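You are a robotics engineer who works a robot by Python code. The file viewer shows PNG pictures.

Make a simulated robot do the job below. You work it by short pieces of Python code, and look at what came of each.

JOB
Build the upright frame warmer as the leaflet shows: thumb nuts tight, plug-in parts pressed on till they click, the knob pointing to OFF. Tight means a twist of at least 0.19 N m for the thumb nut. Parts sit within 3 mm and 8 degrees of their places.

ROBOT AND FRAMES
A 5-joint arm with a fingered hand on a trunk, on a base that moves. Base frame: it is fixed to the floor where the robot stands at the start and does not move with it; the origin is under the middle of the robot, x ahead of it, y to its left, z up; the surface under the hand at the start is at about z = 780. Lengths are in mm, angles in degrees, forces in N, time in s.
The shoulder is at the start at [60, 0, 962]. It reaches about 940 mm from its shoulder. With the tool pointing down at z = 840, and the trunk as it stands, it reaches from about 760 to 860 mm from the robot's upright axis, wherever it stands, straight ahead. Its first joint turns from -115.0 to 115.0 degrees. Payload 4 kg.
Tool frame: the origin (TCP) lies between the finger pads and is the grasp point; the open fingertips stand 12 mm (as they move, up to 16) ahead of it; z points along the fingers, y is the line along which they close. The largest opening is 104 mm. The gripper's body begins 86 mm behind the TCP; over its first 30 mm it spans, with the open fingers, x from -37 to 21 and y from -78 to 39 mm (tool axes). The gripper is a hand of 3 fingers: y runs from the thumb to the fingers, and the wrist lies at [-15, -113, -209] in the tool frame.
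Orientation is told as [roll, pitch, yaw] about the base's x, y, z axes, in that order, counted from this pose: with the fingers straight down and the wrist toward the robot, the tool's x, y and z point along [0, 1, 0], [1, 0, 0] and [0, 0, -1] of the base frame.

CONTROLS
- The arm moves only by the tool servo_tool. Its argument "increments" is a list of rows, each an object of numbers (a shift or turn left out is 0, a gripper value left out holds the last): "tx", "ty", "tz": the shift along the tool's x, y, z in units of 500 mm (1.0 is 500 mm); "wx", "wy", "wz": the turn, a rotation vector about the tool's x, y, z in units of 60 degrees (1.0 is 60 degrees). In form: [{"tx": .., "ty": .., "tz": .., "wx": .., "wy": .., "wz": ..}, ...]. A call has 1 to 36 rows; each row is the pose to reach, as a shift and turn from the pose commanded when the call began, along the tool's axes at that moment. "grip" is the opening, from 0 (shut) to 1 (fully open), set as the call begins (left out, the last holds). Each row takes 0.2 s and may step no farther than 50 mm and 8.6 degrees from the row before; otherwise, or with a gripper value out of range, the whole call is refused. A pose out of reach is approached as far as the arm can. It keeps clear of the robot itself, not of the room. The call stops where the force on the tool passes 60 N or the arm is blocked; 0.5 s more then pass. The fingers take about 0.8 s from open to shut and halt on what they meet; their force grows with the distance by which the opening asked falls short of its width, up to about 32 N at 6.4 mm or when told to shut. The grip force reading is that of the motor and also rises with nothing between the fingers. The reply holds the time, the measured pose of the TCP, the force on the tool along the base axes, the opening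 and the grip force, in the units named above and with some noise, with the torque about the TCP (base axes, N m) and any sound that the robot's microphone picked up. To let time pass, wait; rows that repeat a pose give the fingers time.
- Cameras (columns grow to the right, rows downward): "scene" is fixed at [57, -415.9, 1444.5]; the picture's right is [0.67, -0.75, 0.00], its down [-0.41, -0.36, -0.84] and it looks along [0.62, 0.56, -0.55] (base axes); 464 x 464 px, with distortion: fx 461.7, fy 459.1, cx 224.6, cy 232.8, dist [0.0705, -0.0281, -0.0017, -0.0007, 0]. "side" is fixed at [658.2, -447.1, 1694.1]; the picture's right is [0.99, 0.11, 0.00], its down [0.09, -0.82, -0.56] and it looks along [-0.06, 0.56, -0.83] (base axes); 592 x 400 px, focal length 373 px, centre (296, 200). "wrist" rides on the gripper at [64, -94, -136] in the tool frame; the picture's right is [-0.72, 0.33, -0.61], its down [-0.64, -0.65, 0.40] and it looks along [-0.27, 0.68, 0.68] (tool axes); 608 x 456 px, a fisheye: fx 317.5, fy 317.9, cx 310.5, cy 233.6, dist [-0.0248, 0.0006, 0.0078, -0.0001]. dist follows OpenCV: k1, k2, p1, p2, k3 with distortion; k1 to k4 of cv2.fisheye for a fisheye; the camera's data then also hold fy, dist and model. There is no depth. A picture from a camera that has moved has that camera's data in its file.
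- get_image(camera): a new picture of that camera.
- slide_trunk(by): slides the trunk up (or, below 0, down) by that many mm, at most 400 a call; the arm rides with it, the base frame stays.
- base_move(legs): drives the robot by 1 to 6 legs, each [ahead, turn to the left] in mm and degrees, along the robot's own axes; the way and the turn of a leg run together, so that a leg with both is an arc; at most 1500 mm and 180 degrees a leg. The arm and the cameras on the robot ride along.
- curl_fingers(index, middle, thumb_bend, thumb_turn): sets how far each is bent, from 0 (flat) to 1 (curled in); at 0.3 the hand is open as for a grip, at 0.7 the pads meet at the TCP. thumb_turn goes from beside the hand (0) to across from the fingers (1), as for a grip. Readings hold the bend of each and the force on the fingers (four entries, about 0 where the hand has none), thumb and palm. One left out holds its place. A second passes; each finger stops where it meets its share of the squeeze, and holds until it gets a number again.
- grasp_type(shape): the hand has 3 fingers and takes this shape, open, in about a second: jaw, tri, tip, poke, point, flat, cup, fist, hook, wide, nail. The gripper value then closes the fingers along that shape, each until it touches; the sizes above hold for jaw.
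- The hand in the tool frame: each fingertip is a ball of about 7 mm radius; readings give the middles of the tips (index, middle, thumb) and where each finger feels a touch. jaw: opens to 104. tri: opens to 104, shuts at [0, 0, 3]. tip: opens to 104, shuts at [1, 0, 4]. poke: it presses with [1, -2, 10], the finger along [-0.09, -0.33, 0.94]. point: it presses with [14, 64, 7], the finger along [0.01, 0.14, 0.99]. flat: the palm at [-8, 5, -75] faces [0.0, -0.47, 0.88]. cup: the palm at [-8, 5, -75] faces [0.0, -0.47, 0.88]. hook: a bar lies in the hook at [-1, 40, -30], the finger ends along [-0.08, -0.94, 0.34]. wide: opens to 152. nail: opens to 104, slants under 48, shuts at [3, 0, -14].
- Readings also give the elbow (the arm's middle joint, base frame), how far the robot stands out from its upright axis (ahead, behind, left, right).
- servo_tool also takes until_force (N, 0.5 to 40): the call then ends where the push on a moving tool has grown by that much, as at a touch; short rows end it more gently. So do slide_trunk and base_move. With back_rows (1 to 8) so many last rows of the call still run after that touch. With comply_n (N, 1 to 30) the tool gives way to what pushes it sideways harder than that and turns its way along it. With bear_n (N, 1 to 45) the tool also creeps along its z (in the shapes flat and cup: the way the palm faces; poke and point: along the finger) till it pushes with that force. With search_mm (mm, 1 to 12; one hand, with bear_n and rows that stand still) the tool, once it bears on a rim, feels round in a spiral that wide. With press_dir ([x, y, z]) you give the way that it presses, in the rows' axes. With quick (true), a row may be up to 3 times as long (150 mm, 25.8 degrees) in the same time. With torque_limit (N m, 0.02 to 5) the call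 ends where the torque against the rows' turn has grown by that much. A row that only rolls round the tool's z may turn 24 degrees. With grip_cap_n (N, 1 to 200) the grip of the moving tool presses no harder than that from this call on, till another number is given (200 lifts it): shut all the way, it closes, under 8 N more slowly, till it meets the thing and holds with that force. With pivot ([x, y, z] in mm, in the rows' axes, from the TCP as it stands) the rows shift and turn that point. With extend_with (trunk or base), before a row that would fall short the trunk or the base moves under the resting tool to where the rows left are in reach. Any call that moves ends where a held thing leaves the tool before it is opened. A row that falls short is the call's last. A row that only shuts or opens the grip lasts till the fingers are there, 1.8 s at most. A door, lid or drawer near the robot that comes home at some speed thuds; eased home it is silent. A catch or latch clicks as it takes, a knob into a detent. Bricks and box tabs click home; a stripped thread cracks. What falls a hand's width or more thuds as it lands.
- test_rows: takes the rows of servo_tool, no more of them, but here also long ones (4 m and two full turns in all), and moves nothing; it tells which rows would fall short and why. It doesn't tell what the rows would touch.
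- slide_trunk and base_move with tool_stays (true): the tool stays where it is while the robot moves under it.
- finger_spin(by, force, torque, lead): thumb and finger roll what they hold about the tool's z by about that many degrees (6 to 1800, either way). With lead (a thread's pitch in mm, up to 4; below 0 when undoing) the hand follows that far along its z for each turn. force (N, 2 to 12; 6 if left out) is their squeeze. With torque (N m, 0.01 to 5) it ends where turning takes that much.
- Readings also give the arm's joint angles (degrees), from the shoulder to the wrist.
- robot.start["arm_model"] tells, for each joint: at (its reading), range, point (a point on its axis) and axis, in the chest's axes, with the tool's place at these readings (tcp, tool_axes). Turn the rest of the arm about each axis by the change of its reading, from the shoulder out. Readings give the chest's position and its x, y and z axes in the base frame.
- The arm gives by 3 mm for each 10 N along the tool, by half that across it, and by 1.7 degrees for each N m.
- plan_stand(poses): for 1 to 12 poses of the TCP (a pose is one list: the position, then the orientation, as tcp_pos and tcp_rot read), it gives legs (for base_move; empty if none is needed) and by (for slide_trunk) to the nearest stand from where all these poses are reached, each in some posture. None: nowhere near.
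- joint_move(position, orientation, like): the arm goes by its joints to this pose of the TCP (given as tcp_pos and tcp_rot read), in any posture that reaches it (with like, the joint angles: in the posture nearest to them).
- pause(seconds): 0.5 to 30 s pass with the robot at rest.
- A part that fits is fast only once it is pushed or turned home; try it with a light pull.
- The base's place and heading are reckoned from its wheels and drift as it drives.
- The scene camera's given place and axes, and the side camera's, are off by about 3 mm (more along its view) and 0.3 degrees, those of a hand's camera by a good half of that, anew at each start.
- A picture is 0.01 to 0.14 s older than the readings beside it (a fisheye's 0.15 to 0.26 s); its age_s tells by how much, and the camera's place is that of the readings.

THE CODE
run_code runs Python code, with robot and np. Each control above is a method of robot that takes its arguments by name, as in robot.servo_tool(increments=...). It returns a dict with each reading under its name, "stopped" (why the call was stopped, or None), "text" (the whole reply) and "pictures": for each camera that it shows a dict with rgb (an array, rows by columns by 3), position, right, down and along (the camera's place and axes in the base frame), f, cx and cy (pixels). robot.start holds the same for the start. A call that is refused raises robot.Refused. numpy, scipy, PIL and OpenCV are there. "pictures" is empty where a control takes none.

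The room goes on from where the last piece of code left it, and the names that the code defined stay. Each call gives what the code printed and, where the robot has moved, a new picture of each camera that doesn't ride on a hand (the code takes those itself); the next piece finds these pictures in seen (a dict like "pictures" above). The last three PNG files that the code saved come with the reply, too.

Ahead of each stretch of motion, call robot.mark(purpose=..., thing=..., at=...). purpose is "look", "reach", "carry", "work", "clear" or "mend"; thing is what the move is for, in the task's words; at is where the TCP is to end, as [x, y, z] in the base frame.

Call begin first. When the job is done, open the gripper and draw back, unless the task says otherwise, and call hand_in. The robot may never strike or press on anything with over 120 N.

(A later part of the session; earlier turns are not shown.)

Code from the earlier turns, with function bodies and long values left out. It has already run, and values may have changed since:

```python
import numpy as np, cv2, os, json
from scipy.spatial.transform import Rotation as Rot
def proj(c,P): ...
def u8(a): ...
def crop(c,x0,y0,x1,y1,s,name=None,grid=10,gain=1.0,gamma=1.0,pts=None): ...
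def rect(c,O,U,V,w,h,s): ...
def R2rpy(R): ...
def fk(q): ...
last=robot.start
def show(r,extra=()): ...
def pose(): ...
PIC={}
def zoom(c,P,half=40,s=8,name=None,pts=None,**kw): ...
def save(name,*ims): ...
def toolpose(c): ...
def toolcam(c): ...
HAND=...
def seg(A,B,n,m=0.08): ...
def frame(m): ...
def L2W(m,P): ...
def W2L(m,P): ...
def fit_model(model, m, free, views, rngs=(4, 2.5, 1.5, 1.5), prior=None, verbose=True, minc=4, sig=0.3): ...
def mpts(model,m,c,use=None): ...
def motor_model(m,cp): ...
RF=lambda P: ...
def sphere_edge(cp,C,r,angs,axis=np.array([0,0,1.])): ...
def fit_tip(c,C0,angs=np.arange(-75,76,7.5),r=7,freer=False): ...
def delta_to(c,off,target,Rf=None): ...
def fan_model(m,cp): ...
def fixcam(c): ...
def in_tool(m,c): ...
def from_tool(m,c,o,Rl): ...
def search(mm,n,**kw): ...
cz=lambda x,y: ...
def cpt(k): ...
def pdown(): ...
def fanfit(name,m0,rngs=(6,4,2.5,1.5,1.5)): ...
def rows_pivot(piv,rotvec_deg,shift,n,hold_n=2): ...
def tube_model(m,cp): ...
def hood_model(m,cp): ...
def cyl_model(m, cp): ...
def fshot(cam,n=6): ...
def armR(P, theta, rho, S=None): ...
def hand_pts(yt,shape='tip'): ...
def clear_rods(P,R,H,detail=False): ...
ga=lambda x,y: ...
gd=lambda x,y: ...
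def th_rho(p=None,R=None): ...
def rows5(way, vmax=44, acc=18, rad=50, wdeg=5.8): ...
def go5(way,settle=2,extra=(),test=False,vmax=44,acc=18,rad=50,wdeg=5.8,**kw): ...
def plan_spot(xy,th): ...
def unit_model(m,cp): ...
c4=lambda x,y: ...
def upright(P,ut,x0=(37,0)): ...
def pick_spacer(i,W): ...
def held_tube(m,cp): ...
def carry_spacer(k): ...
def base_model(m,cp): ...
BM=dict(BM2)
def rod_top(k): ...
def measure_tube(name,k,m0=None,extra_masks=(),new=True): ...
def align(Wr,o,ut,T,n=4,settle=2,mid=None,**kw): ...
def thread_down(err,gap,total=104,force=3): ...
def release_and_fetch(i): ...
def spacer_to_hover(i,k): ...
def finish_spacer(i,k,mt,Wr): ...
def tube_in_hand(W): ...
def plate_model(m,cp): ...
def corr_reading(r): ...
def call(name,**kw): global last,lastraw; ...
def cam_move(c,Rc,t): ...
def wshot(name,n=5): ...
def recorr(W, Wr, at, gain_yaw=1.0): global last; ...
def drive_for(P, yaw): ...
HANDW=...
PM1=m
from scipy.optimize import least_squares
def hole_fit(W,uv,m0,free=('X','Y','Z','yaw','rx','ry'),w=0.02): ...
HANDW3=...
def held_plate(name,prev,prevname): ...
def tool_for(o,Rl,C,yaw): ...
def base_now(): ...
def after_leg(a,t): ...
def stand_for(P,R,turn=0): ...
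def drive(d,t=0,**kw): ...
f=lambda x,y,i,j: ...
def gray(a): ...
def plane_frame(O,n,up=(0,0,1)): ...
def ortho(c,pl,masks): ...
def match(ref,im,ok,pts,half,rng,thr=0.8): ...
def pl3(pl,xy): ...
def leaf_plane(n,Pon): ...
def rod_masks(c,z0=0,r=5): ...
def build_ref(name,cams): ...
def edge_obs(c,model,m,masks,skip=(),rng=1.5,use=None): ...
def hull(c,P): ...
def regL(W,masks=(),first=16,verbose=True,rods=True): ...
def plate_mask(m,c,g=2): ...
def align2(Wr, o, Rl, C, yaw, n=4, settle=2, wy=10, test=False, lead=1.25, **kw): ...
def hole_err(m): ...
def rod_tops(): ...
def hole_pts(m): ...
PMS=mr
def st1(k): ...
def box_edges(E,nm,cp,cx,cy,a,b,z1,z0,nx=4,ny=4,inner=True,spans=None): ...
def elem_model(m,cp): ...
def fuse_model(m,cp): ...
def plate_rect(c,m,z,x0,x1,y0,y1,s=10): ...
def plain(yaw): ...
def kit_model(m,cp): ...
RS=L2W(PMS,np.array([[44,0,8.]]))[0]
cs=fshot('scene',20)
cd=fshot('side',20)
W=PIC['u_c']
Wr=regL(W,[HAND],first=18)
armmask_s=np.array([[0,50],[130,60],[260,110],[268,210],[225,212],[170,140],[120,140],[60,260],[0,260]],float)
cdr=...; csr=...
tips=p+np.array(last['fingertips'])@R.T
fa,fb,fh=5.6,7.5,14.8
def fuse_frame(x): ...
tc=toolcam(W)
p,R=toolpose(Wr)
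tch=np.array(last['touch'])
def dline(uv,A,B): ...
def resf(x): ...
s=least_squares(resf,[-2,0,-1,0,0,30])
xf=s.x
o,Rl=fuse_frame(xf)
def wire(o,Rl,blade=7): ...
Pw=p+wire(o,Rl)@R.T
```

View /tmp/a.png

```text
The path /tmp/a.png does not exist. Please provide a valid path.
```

```python
import os; print(os.getcwd())
save('w1.png',zoom(csr,p+[0,0,-8],10,32,gamma=0.8,pts=Pw),zoom(cdr,p+[0,0,-8],10,32,gamma=0.8,pts=Pw),crop(Wr,262,272,322,322,13,gamma=0.7,pts=Pw))
```

```text
/workdir/runs/start0
at 245 s; pictures: none, as the robot has not moved
```

```python
save('a.png',zoom(csr,p+[0,0,-8],10,28,gamma=0.8,pts=Pw),zoom(cdr,p+[0,0,-8],10,28,gamma=0.8,pts=Pw),crop(Wr,262,272,322,322,12,gamma=0.7,pts=Pw))
```

```text
at 245 s; pictures: a.png
```

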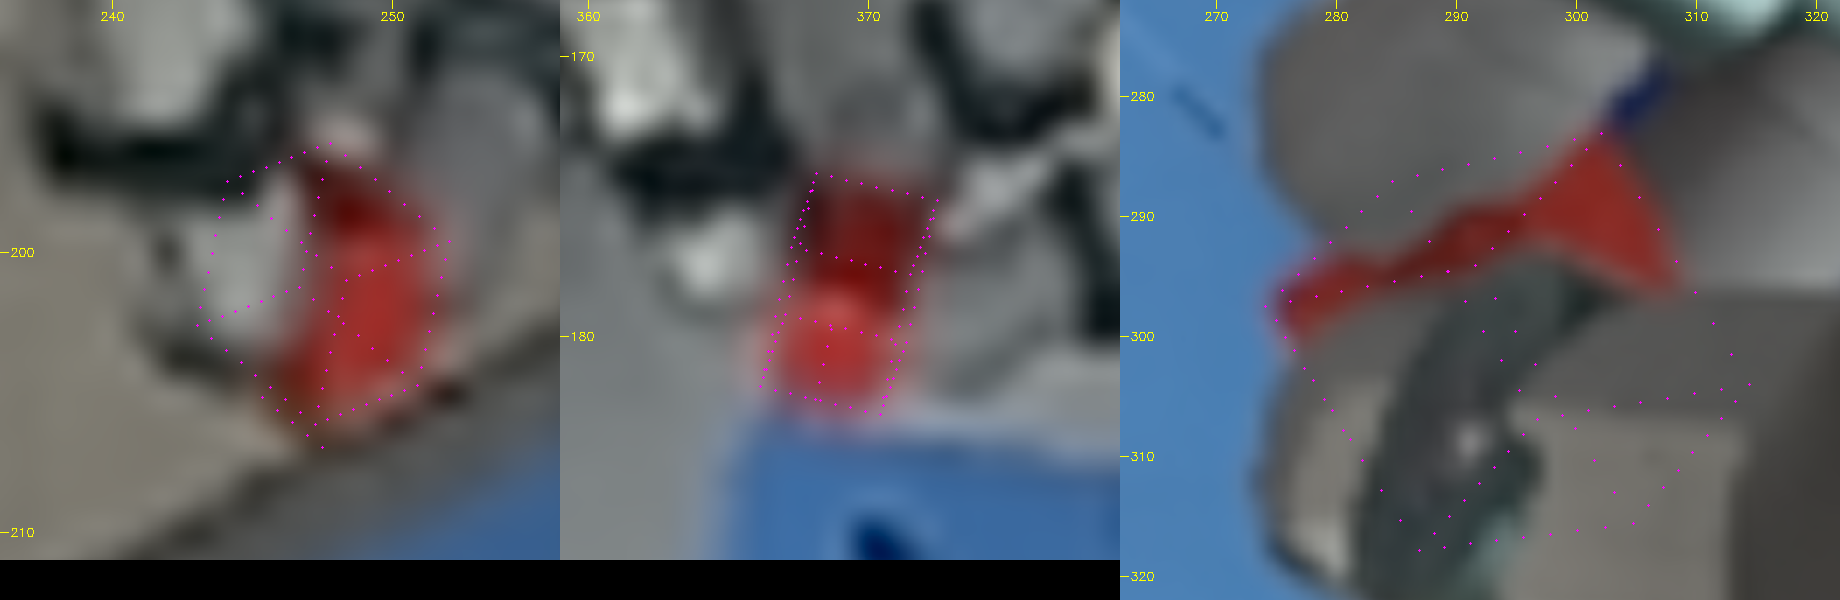

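```python
xf0=xf.copy(); o,Rl=fuse_frame(xf)
BLADE=7.0
Ct=RS+[0,0,fh+BLADE+12]
Pt,Rt=tool_for(o,Rl,Ct,BM['yaw']); d,x,H0,S2=stand_for(Pt,Rt); print(Pt,R2rpy(Rt),d,x,H0,S2)
c,h=base_now(); Pend=pose()[0]+d*np.array(last['chest axes'][0]); print('hand after drive',Pend)
H=hand_pts(9,'jaw'); print({k:round(v,1) for k,v in clear_rods(Pt-[0,0,19],Rt,H).items()})
```

```text
[741.60123837 350.79874968 893.98835113] [-10.56648976   1.16514874  23.98076554] -181.22879899363693 [ 37.13946314 -17.67815881] [777.24747883 173.11019314 893.98835113] [  63.22891235  228.32465985 1032.2       ]
hand after drive [744.85241838 332.39524195 935.3       ]
{'FL': np.float64(57.7), 'BL': np.float64(20.6), 'FR': np.float64(61.3), 'BR': np.float64(32.0), 'g1': np.float64(33.4), 'g-1': np.float64(37.0), 'floor': np.float64(60.2)}
at 245 s; pictures: none, as the robot has not moved
```

```python
robot.mark(purpose='carry',thing='fuse',at=list(Pt))
drive(d)
go5([[*Pt,*x]],vmax=30,acc=12,extra=['finger forces','fingertips'])
W=wshot('u_r',16)
Wr=regL(W,[HAND],first=18)
cs=fshot('scene',24); cd=fshot('side',24)
p,R=toolpose(Wr); Pw=p+wire(o,Rl)@R.T
save('a.png',zoom(cs,p+[0,0,-18],16,24,gamma=0.8),zoom(cd,p+[0,0,-18],16,24,gamma=0.8))
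save('b.png',crop(Wr,220,240,340,350,9,gamma=0.7))
save('c.png',crop(Wr,0,0,608,456,2,gamma=0.8,grid=50))
```

```text
stopped=None | time=246.6 | tcp_pos=[747.1, 332.4, 936.9] | tcp_rot=[0.1, -0.4, 7.05] | contact_force=[0.2, 0.1, -0.9] | ft_torque=[-0.02, -0.02, 0.02] | gripper_width=4.4 | grip_force=14.2 | robot x, y, heading=[48.5, 288.0, -78.2]
   > touch: [[5.5, 2.8, 2.2], [-8.2, 6.9, 4.9], [-1.6, -4.1, 2.6]]
shoulder [  64.3  229.5 1032.4]
stopped=None | time=249.2 | tcp_pos=[740.9, 348.9, 892.5] | tcp_rot=[-10.5, 1.3, 23.55] | contact_force=[-0.7, 0.5, 0.5] | ft_torque=[0.01, 0.0, -0.02] | gripper_width=2.9 | grip_force=14.1 | finger forces=[4.2, 12.1, 0.0, 0.0, 12.5, 0.0] | fingertips=[[8.7, 2.4, 2.7], [-9.5, 9.0, 3.8], [-0.2, -10.4, 2.1]]
   > mean force: [0.15, 0.02, 0.27]
   > touch: [[4.6, 1.9, 3.3], [-6.2, 5.3, 5.3], [-1.8, -4.7, 2.7]]
   > joints allow a turn about the tool's z of: [0.0, 0.0]
u_r tool by camera [740.1 349.8 894.2] [-10.26   1.29  23.73]
regL {'leaf': 88, 'panel': 21} med 0.025 adj [-1.14 -0.84 -0.3  -0.21 -0.01 -0.1 ] sd [0.02 0.01 0.03] tool [738.99 348.94 893.85] [-10.45   1.36  23.62]
at 249 s; pictures: scene, side, a.png, b.png, c.png
```

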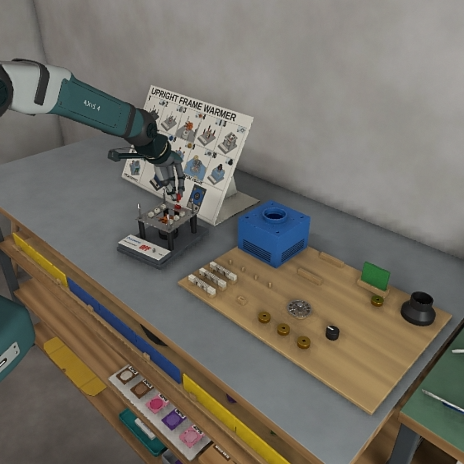

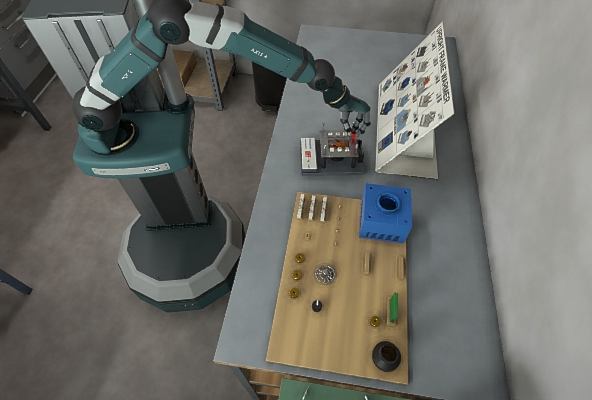

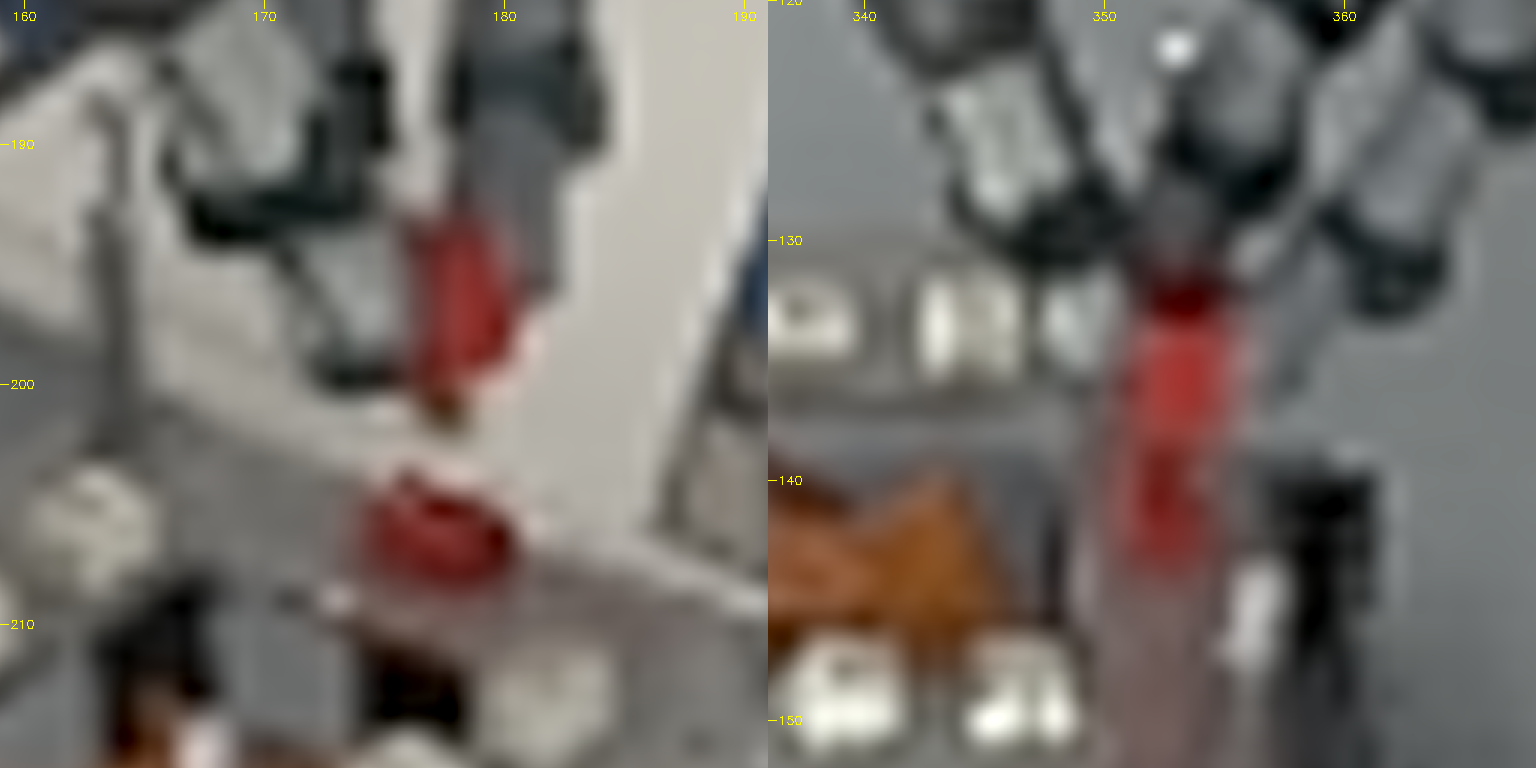

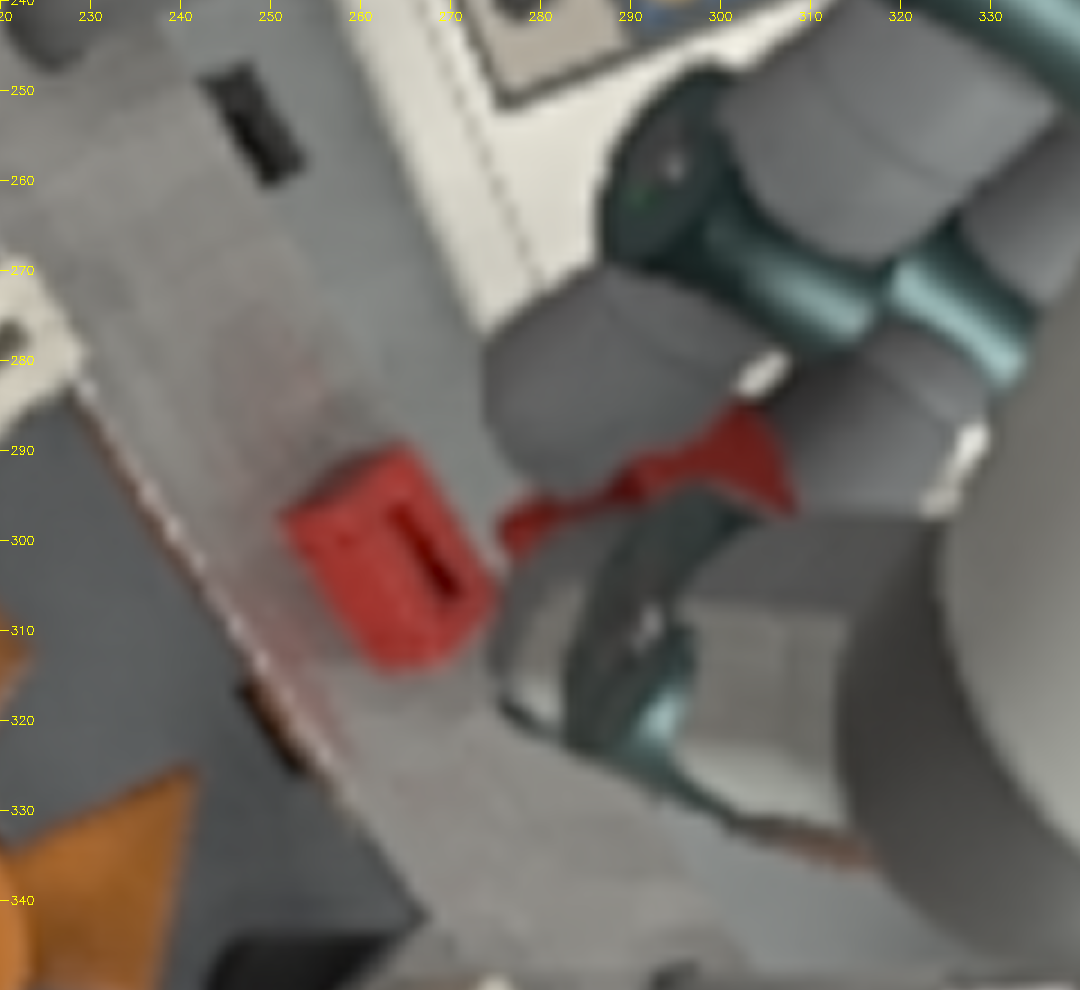

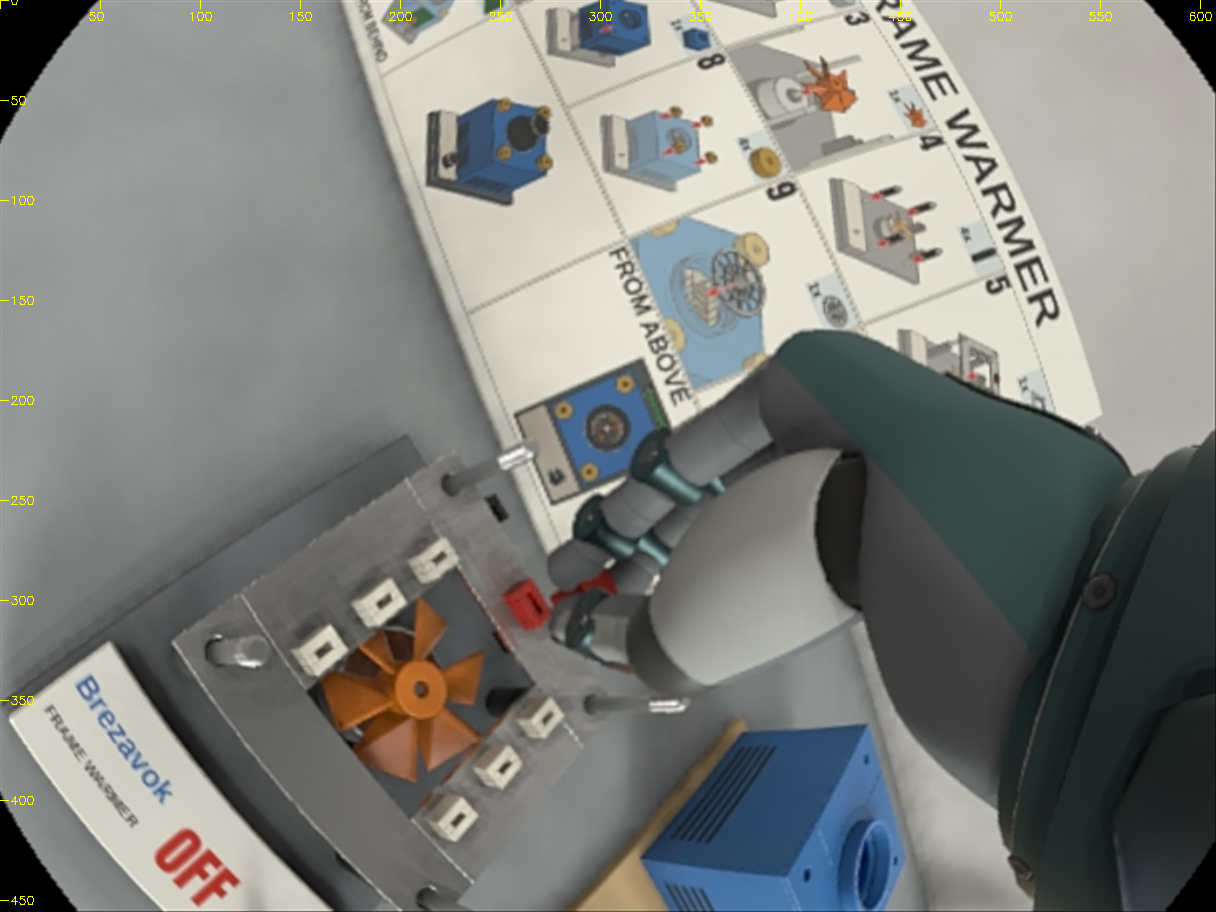

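```python
print(last['bend'])
robot.mark(purpose='mend',thing='fuse',at=list(pose()[0]))
r=call('curl_fingers',index=round(last['bend'][0]-0.005,3)); show(r,['bend','fingertips','finger forces'])
W=wshot('u_r2',20)
Wr=regL(W,[HAND],first=12)
cs=fshot('scene',30); cd=fshot('side',30)
p,R=toolpose(Wr)
save('a.png',zoom(cs,p+[0,0,-18],16,24,gamma=0.8),zoom(cd,p+[0,0,-18],16,24,gamma=0.8))
save('b.png',crop(PIC['u_r'],262,272,322,322,15,gamma=0.7),crop(Wr,262,272,322,322,15,gamma=0.7))
```

```text
[0.71, 0.69, 0.68, 1.0]
stopped=None | time=250.2 | tcp_pos=[740.7, 351.1, 893.9] | tcp_rot=[-10.5, 1.3, 23.55] | contact_force=[-0.8, -0.3, 0.4] | ft_torque=[0.01, 0.0, -0.03] | gripper_width=3.2 | grip_force=15.2 | bend=[0.67, 0.67, 0.68, 1.0] | fingertips=[[6.4, 9.9, 5.3], [-8.6, 11.4, 4.2], [-0.2, -7.2, 1.7]] | finger forces=[7.2, 12.2, 0.0, 0.0, 9.5, 0.0]
   > mean force: [0.18, 0.05, -0.12]
   > touch: [[2.8, 8.0, 5.0], [-6.9, 8.0, 5.1], [-2.1, -1.6, 2.6]]
u_r2 tool by camera [740.5 348.7 894.1] [-10.41   1.35  23.71]
regL {'leaf': 88, 'panel': 21} med 0.023 adj [-1.3   0.3   0.47 -0.03 -0.03 -0.09] sd [0.02 0.01 0.03] tool [739.22 349.   894.55] [-10.45   1.34  23.62]
at 250 s; pictures: scene, side, a.png, b.png
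```

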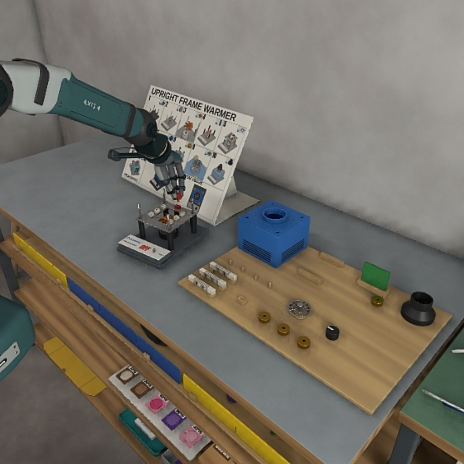

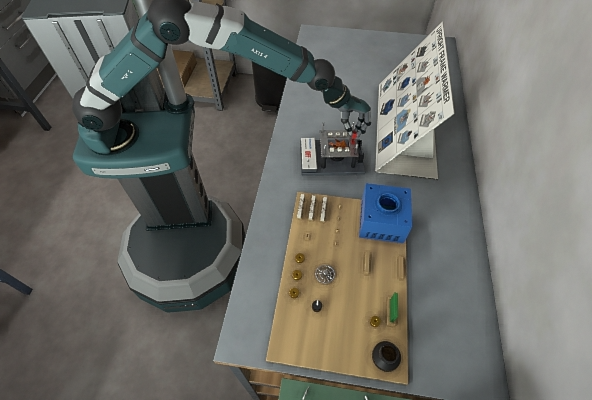

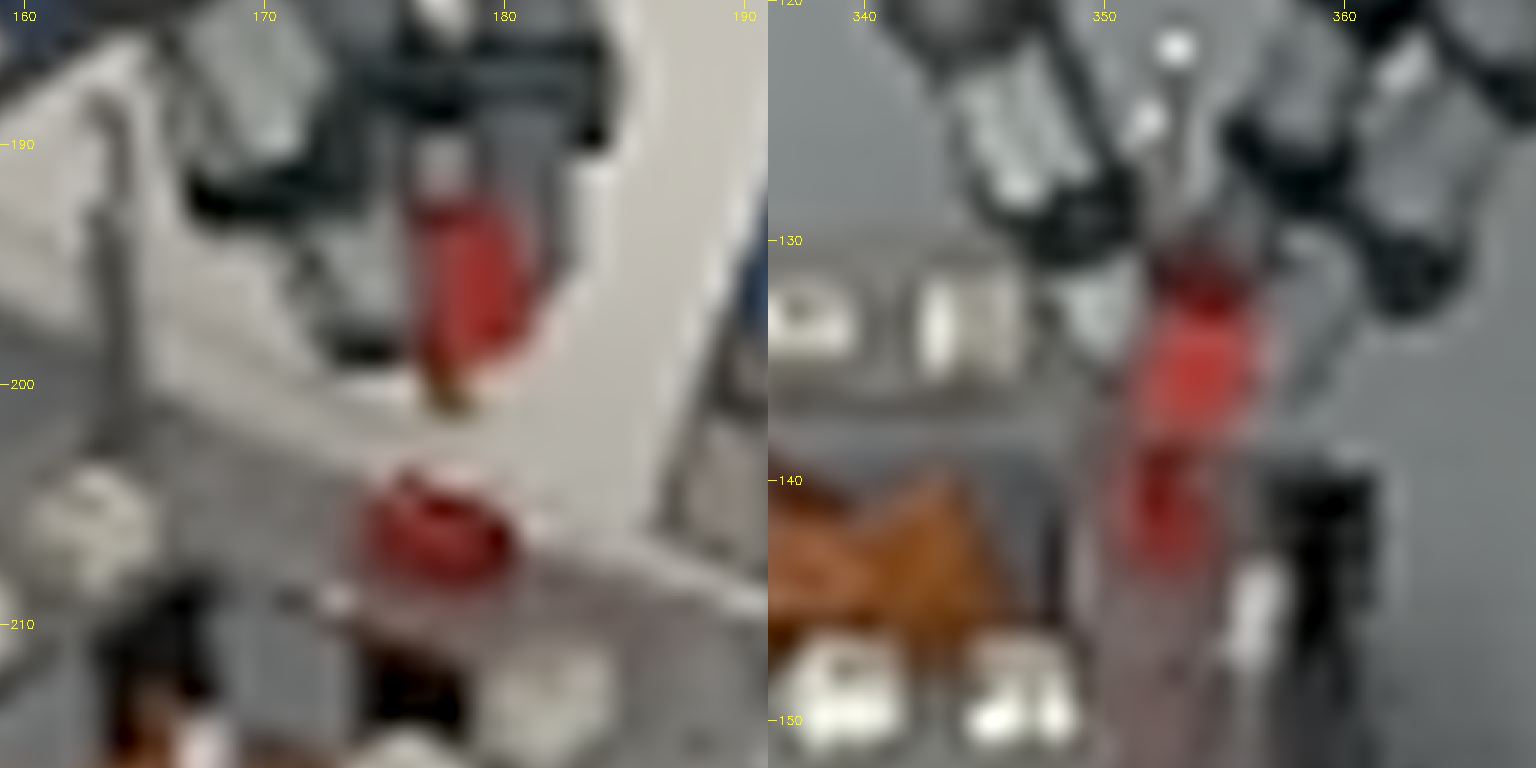

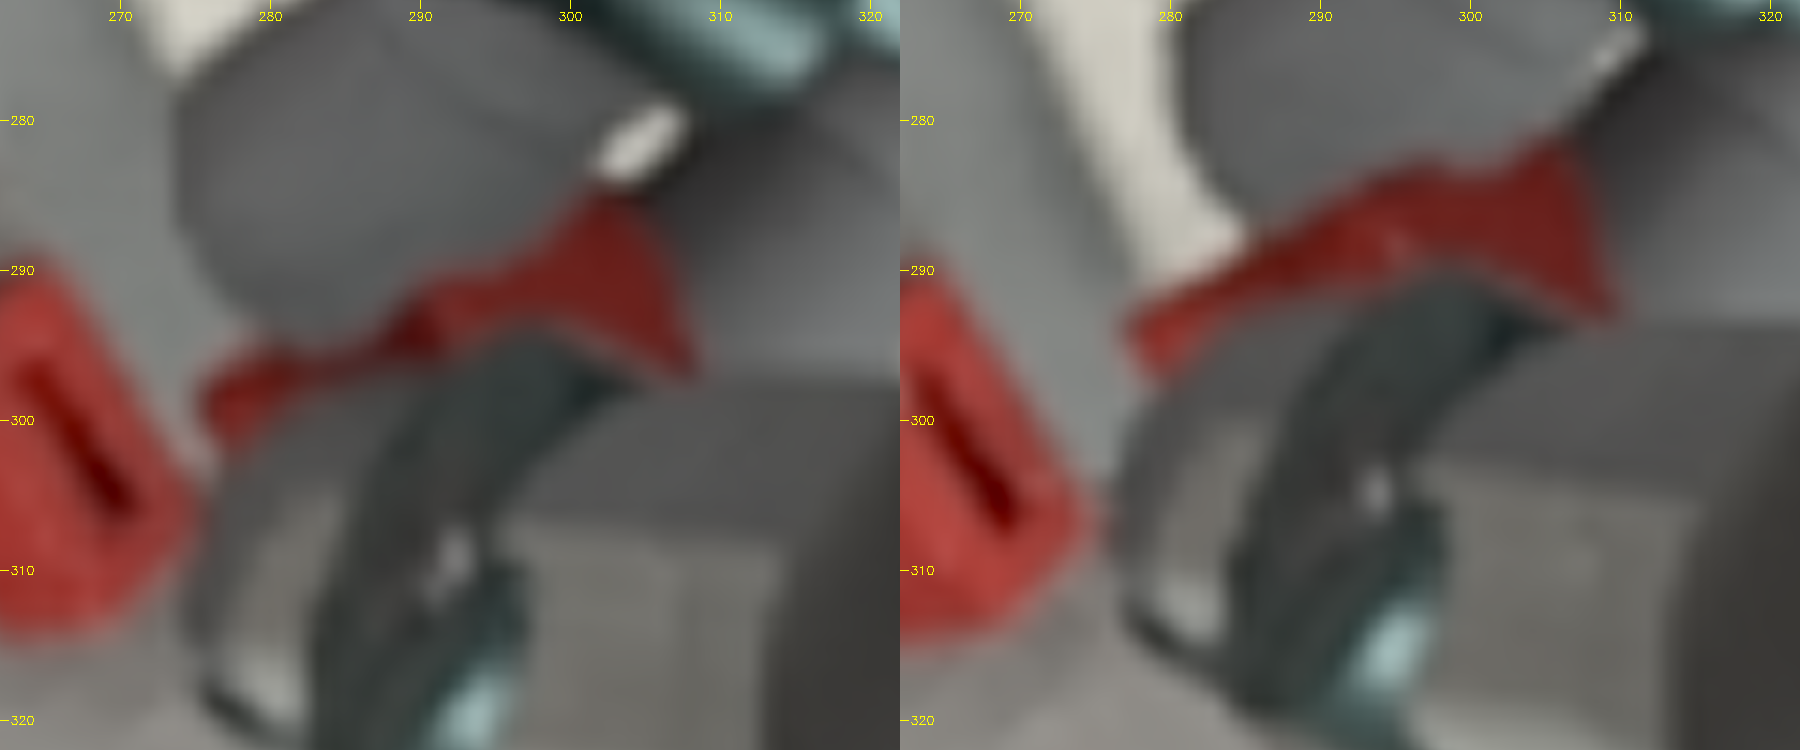

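```python
from scipy.special import ndtr
# sockets on the frame, from several registered views
def sock_model(m,cp):
    E={}
    for j in (-1,0,1):
        for sy,nm in ((1,'L'),(-1,'R')):
            if f'e{j}' in m.get('gone',()): continue
            cx,cy=j*m['sp'],sy*m['sy']; z=m['sh']
            c=[(cx-m['sa'],cy+m['sb']),(cx+m['sa'],cy+m['sb']),(cx+m['sa'],cy-m['sb']),(cx-m['sa'],cy-m['sb'])]; nrm=[(0,1),(1,0),(0,-1),(-1,0)]
            for i in range(4):
                if np.dot(np.array(cp[:2])-np.array(c[i]),nrm[i])<0: E[f'w{nm}{j}o{i}']=seg((*c[i],z),(*c[(i+1)%4],z),4,0.2)
            c=[(cx-m['la'],cy+m['lb']),(cx+m['la'],cy+m['lb']),(cx+m['la'],cy-m['lb']),(cx-m['la'],cy-m['lb'])]
            for i in range(4): E[f'w{nm}{j}s{i}']=seg((*c[i],z),(*c[(i+1)%4],z),3 if i%2==0 else 1,0.25 if i%2==0 else 0.5)
    if 'f' not in m.get('gone',()): box_edges(E,'red',cp,m['fx'],0,m['ra'],m['rb'],m['sh'],0,3,5,inner=False)
    return E
def plate2_model(m,cp):
    E=sock_model(m,cp); E.update({k:v for k,v in plate_model(m,cp).items() if not k.startswith('hole')}); return E
SM=dict(PMS,rx=0,ry=0,sp=23,sy=31,sh=8,sa=5.8,sb=4.2,la=2.9,lb=1.25,fx=44,ra=4.2,rb=7.2,t=2.0)
Wu=regL(PIC['u_r'],[HAND],verbose=False)
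vs=[dict(cam=Wr,masks=[HAND]+rod_masks(Wr,55,4)),dict(cam=PIC['p_u_r'],masks=[HANDW3,HANDW]+rod_masks(PIC['p_u_r'],55,4))]
SM,_=fit_model(plate2_model,SM,['X','Y','Z','yaw','sp','sy','sh','sa','sb','la','lb','fx','ra','rb'],vs,rngs=(2.5,1.5,1.2,1.0))
SM1,_=fit_model(plate2_model,SM,['X','Y','Z','yaw'],vs[:1],rngs=(1.5,1.2,1.0))
print(W2L(BM,np.array([SM1['X'],SM1['Y'],SM1['Z']])))
save('a.png',crop(Wr,130,240,310,440,5.5,gamma=0.8,pts=mpts(plate2_model,SM1,Wr)))
```

```text
{'X': '697.94±0.10', 'Y': '341.30±0.06', 'Z': '854.80±0.25', 'yaw': '7.38±0.08', 'sp': '22.98±0.11', 'sy': '30.94±0.06', 'sh': '8.13±0.26', 'sa': '5.67±0.14', 'sb': '4.23±0.09', 'la': '2.56±0.14', 'lb': '1.12±0.05', 'fx': '42.78±0.26', 'ra': '2.28±0.26', 'rb': '6.77±0.14'}
  view n 121 med 0.14 adj [0. 0. 0. 0. 0. 0.]
  view n 95 med 0.17 adj [0. 0. 0. 0. 0. 0.]
{'X': '697.96±0.10', 'Y': '341.22±0.07', 'Z': '854.57±0.20', 'yaw': '7.44±0.10'}
  view n 121 med 0.12 adj [0. 0. 0. 0. 0. 0.]
[-0.31571134  0.36550878 57.77538316]
at 250 s; pictures: a.png
```

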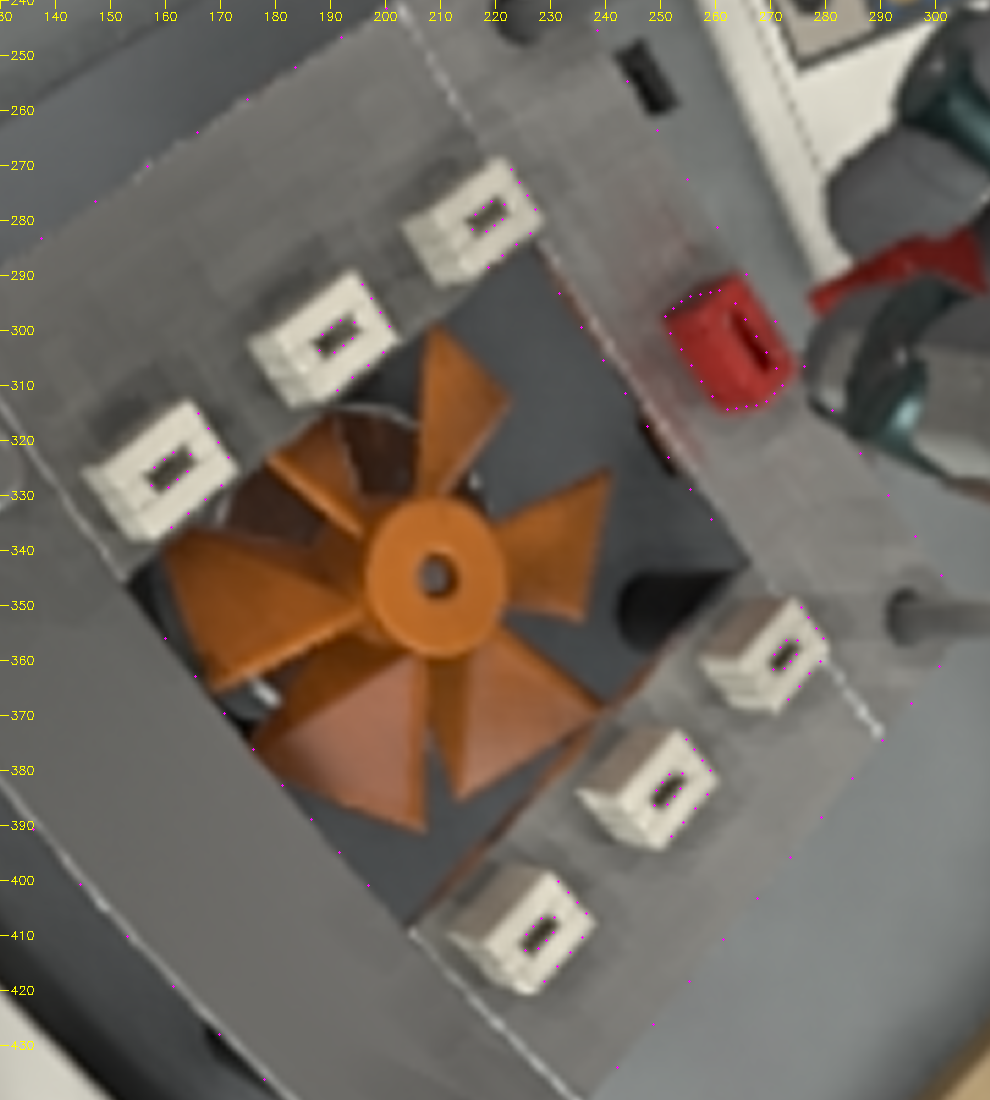

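```python
ims=[]
for c,m in ((Wr,SM1),(PIC['p_u_r'],SM),(PIC['p_h'],dict(PM1,Z=PM1['Z']+0.4))):
    im=plate_rect(c,m,8.1,35,55,-10,10,25).copy()
    for v in range(-10,11,2):
        cv2.line(im,(int((10-v)*25),0),(int((10-v)*25),12),(255,255,0),1); cv2.line(im,(0,int((10-v)*25)),(12,int((10-v)*25)),(255,255,0),1); cv2.putText(im,str(45+v),(14,int((10-v)*25)+4),0,0.4,(255,255,0),1); cv2.putText(im,str(v),(int((10-v)*25)-6,26),0,0.4,(255,255,0),1)
    ims.append(im)
    g=rect(c,L2W(m,np.array([[55,10,8.1]]))[0],-frame(m)[1][:,1],-frame(m)[1][:,0],20,20,10)[...,0]
    xs=55-np.arange(200)/10; prof=g[:,75:125].mean(1); s_=(xs>42)&(xs<48); w=np.clip(np.percentile(prof[s_],75)-prof[s_]-5,0,None); x0_=(w*xs[s_]).sum()/w.sum()
    ys=10-np.arange(200)/10; i=int((55-x0_)*10); pr=g[i-4:i+5].mean(0); s_=np.abs(ys)<6; thr=(pr[s_].min()+np.percentile(pr[s_],90))/2; yy=ys[s_][pr[s_]<thr]; print(x0_,yy.min(),yy.max())
save('a.png',*ims)
tc=toolcam(W); p,R=toolpose(Wr); tch=np.array(last['touch'])
def resf(x):
    o,Rl=fuse_frame(x); C=lambda a,b,c:o+Rl@np.array([a*fa,b*fb,-c*fh]); r=[]
    for uv in ((306.6,282.5),(308,287),(309.6,292)): r.append(dline(uv,C(1,1,0),C(1,-1,0))/0.3)
    r+=list((proj(tc,C(-1,1,1))-[276.2,293.6])/0.5); r+=list((proj(tc,C(-1,1,0))-[294.8,287.8])/0.8); r+=list((proj(tc,C(1,1,0))-[305.7,280.2])/0.8)
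    for uv in ((279,291.6),(284,288.8)): r.append(dline(uv,C(1,1,1),C(-1,1,1))/0.3)
    for uv in ((290,285.6),(295,283.1)): r.append(dline(uv,C(1,1,1),C(1,1,0))/0.5)
    r.append(dline((278.4,297),C(-1,1,1),C(-1,-1,1))/0.4)
    L=(tch-[0,1.1,0]-o)@Rl; r+=[(L[1,0]-fa+0.5)/1.0,(L[2,0]+fa-0.5)/1.0,(L[0,1]-fb+0.3)/1.2]
    r+=list((proj(cd,p+R@C(0,-1,0.5))-[353.8,135.3])/0.4)
    r+=list((proj(cs,p+R@(o+Rl@[0,0,-fh-4.5]))-[177.5,200.3])/np.array([0.4,0.8]))
    return np.array(r)
s=least_squares(resf,xf0); xf=s.x; print(xf.round(1),s.fun.round(1),np.sqrt(np.diag(np.linalg.inv(s.jac.T@s.jac))).round(1))
o,Rl=fuse_frame(xf); print(Rot.from_matrix(R@Rl).as_euler('xyz',degrees=True),'blade tip in plate',W2L(SM1,p+R@(o+Rl@[0,0,-fh-7])))
Pw=np.vstack([p+wire(o,Rl)@R.T,mpts(sock_model,dict(SM1,fx=45,ra=4.2,rb=7.2),cs)])
save('b.png',zoom(cs,p+[0,0,-14],12,24,gamma=0.8,pts=Pw),zoom(cd,p+[0,0,-14],12,24,gamma=0.8,pts=Pw),crop(Wr,262,272,322,322,12,gamma=0.7,pts=Pw))
```

```text
44.11031713035435 -4.0 3.5
44.6286160003061 -4.4 3.5999999999999996
43.76026173393225 -3.8000000000000007 3.5
[-4.6  2.1 -0.9  7.4  9.1 27.4] [ 1.7 -0.3 -2.3  0.4 -0.8 -0.1 -0.4 -0.6  0.5  0.   0.9  0.   1.6  0.6
  1.1  0.3  0.6 -0.1  2.1 -0.1  0.1] [0.3 0.5 0.5 2.4 1.3 1.3]
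[-2.91284259  5.55713392 -4.47715748] blade tip in plate [42.90932026 -1.84622379 19.9852395 ]
at 250 s; pictures: a.png, b.png
```

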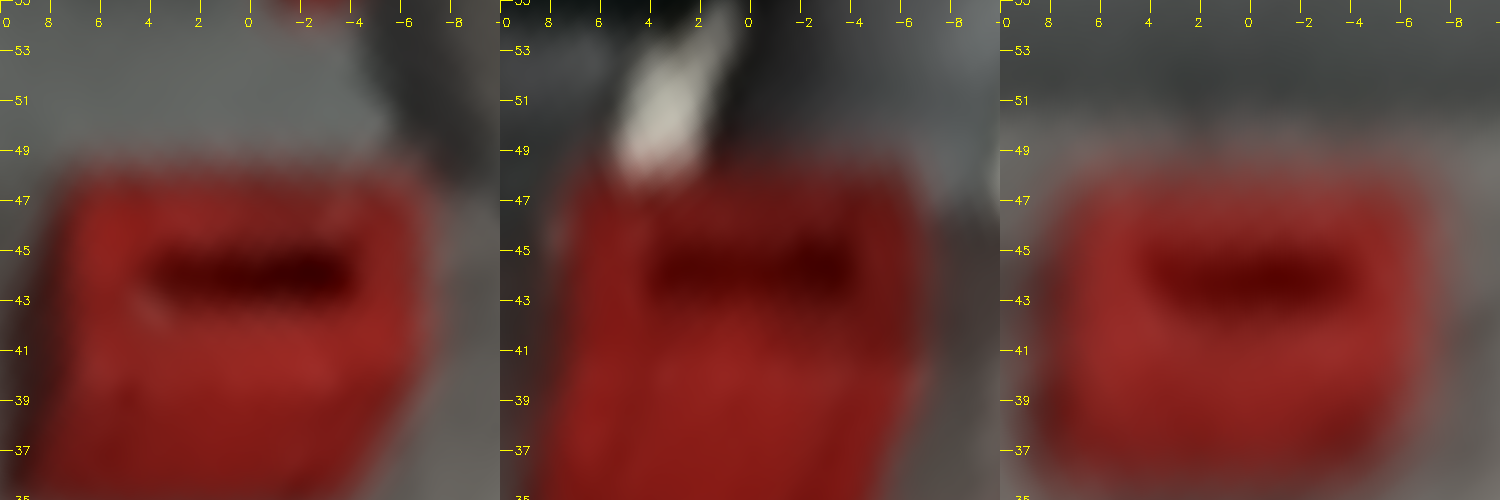

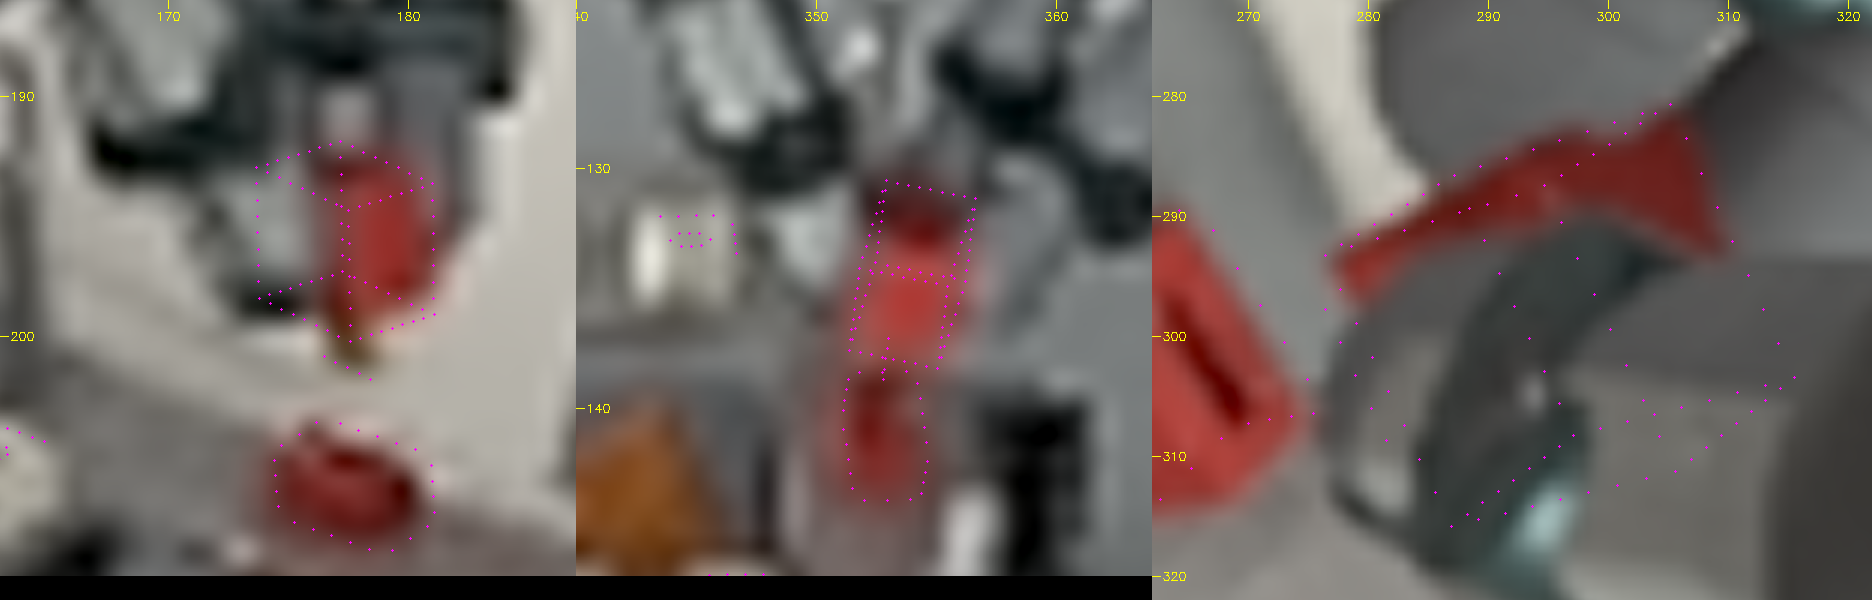

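```python
SM1.update(fx=44,ra=4.1,rb=7.0); SM.update(fx=44,ra=4.1,rb=7.0)
def ycc(im): 
    im=np.asarray(im,np.float32); Y=im@np.array([.299,.587,.114],np.float32); return np.stack([Y,0.713*(im[...,0]-Y),0.564*(im[...,2]-Y)],-1)
Y=ycc(Wr['rgb'])
np.set_printoptions(linewidth=220,suppress=True)
print('Cr'); print(np.round(Y[278:299,300:314,1]).astype(int))
print('Y'); print(np.round(Y[278:299,300:314,0]).astype(int))
def norm(a,lo,hi): return u8((a-lo)/(hi-lo)*255)[...,None].repeat(3,2)
cY=dict(Wr,rgb=norm(Y[...,0],30,110)); cC=dict(Wr,rgb=norm(Y[...,1],0,50))
save('a.png',crop(cY,270,274,316,304,20),crop(cC,270,274,316,304,20))
```

```text
Cr
[[-1 -1 -2 -2 -2 -1 -1  0  0  1  1  1  1  1]
 [-2 -2 -1 -1 -1  0  0  0  0  1  1  1  1  1]
 [-1 -1 -1  1  2  3  2  2  1  1  1  1  1  1]
 [ 0  1  2  5  8  9  7  5  2  1  1  1  1  1]
 [ 5  5  8 12 16 17 14  9  4  1  1  1  1  0]
 [12 13 15 19 23 23 19 13  7  2  1  1  0  0]
 [21 22 23 25 27 27 23 17 10  4  1  0  0  0]
 [27 27 28 28 29 28 26 20 12  5  2  0  0  0]
 [30 30 30 29 29 29 27 23 15  7  2  0  0  0]
 [30 30 30 30 30 29 28 25 17  8  2  0  0  0]
 [26 27 28 29 29 29 29 26 19 10  3  0  0  0]
 [19 22 24 26 28 29 29 27 21 12  5  1  0  0]
 [10 13 17 21 24 26 28 27 22 14  7  2  0 -1]
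 [ 3  5  8 12 17 21 24 26 23 17  9  3  0  0]
 [-1  0  2  4  8 13 18 21 21 17 10  4  1  0]
 [-3 -2 -2  0  2  5  9 13 15 13  9  4  1  0]
 [-3 -3 -3 -2 -1  1  3  5  7  7  5  2  0  0]
 [-3 -3 -2 -2 -1 -1  0  1  2  2  2  1  0  0]
 [-2 -2 -2 -1 -1 -1  0  0  0  1  1  0  0  0]
 [-2 -2 -1  0  0  0  0  0  0  0  0  0  0  0]
 [-1 -1  0  0  0  0  0  0  0  0  0  0  0  0]]
Y
[[76 77 79 79 78 79 79 77 64 31 18 19 23 25]
 [74 76 77 77 78 79 72 58 39 20 19 22 25 27]
 [73 74 74 73 74 73 57 37 23 20 23 25 27 29]
 [72 72 71 65 58 49 37 26 20 23 25 26 28 31]
 [68 66 64 54 41 31 27 24 23 25 26 28 30 34]
 [58 56 51 39 30 27 29 28 26 26 28 31 34 37]
 [40 39 36 31 28 28 29 29 29 29 31 33 36 40]
 [32 32 31 30 29 30 28 29 30 31 33 36 39 45]
 [32 32 32 31 31 31 29 30 31 34 35 39 43 50]
 [32 32 33 32 31 32 30 30 33 36 39 42 47 54]
 [33 33 33 32 32 32 32 31 34 39 43 47 52 58]
 [37 37 34 33 32 32 31 31 35 42 46 51 56 60]
 [39 41 37 37 35 33 31 31 35 43 50 55 59 62]
 [34 35 41 44 41 36 34 32 35 43 52 58 62 65]
 [32 29 31 35 38 41 42 38 35 38 49 59 64 67]
 [31 26 21 24 30 37 41 42 42 42 50 57 62 63]
 [30 24 16 18 22 28 35 45 53 52 54 55 55 55]
 [28 22 17 26 35 40 47 52 55 55 55 55 55 55]
 [26 23 26 38 46 49 53 54 55 55 55 55 55 54]
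 [28 31 38 47 52 54 54 54 54 54 55 55 54 52]
 [36 43 50 52 53 53 54 54 54 54 55 54 53 51]]
at 250 s; pictures: a.png
```

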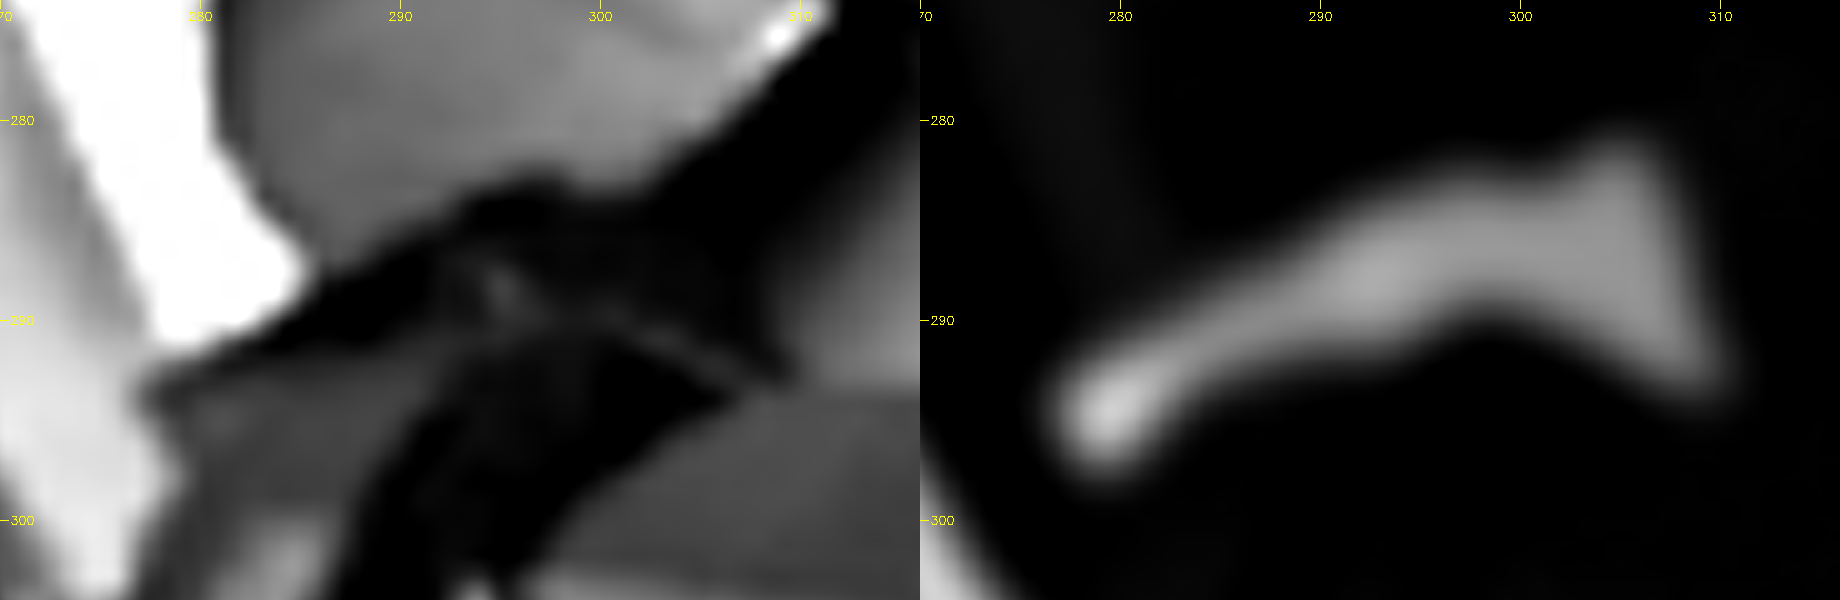

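```python
def reg_fixed(c,extra_masks=()):
    # local registration of a fixed camera on the frame, rods and panel: image shift only
    def mod(m,cp):
        E={k:v for k,v in base_model(BM,cp).items() if k.startswith(('panel','rod','tip'))}; return E
    return fit_model(mod,BM,[],[dict(cam=c,masks=list(extra_masks),st=0.5,sr=0.1,rs=0.6)],rngs=(2.5,2,1.5))[1][0]
def blob(c,P,r=3.2,col='white'):
    uv=proj(c,P); x0,y0=int(uv[0])-6,int(uv[1])-6; Yc=ycc(c['rgb'][y0:y0+13,x0:x0+13]); yy,xx=np.mgrid[y0:y0+13,x0:x0+13]
    v=Yc[...,0] if col=='white' else Yc[...,1]
    for _ in range(4):
        w=np.clip(r+0.5-np.hypot(xx-uv[0],yy-uv[1]),0,1); lo=np.percentile(v[w>0],20); ww=np.clip((v-lo)/(v[w>0].max()-lo)*1.6-0.3,0,1)*w; uv=np.array([(ww*xx).sum(),(ww*yy).sum()])/ww.sum()
    return uv
for c in (cs,cd):
    print([ (blob(c,P,3.6 if c is cs else 3)-proj(c,P)).round(2).tolist() for P in L2W(SM1,np.array([[j*23,sy*31,4.5] for j in(-1,0,1) for sy in (1,-1)],float))], (blob(c,L2W(SM1,np.array([[44,0,4.]]))[0],4.5,'red')-proj(c,L2W(SM1,np.array([[44,0,4.]]))[0])).round(2))
cs2=reg_fixed(cs); cd2=reg_fixed(cd); print(proj(cs2,RS)-proj(cs,RS),proj(cd2,RS)-proj(cd,RS))
print(proj(csr,RS)-proj(cs,RS),proj(cdr,RS)-proj(cd,RS))
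Ys=ycc(cs['rgb']); Yd=ycc(cd['rgb'])
save('a.png',crop(dict(cs,rgb=norm(Ys[...,0],20,210)),170,188,186,210,36),crop(dict(cs,rgb=norm(Ys[...,1],0,50)),170,188,186,210,36),crop(dict(csr,rgb=norm(ycc(csr['rgb'])[...,0],20,210)),170,188,186,210,36))
save('b.png',crop(dict(cd,rgb=norm(Yd[...,0],20,160)),346,126,362,148,36),crop(dict(cd,rgb=norm(Yd[...,1],0,60)),346,126,362,148,36),crop(dict(cdr,rgb=norm(ycc(cdr['rgb'])[...,0],20,160)),346,126,362,148,36))
```

```text
[[0.21, -0.21], [0.13, -0.6], [-0.03, 0.09], [-0.07, -0.08], [0.43, -0.4], [0.05, 0.23]] [-0.37  0.01]
[[0.05, -0.59], [0.19, 0.24], [0.18, -0.47], [0.04, 0.29], [-0.57, -0.38], [-0.08, 0.56]] [ 0.72 -3.23]
{}
  view n 135 med 0.13 adj [-0.01 -0.04  0.05 -0.01 -0.01 -0.01]
{}
  view n 134 med 0.21 adj [-0.03  0.04  0.04  0.03 -0.02  0.05]
[-0.11192087  0.01592491] [0.11672641 0.24728757]
[-0.09327945  0.0546114 ] [-0.08110936  0.0054186 ]
at 250 s; pictures: a.png, b.png
```

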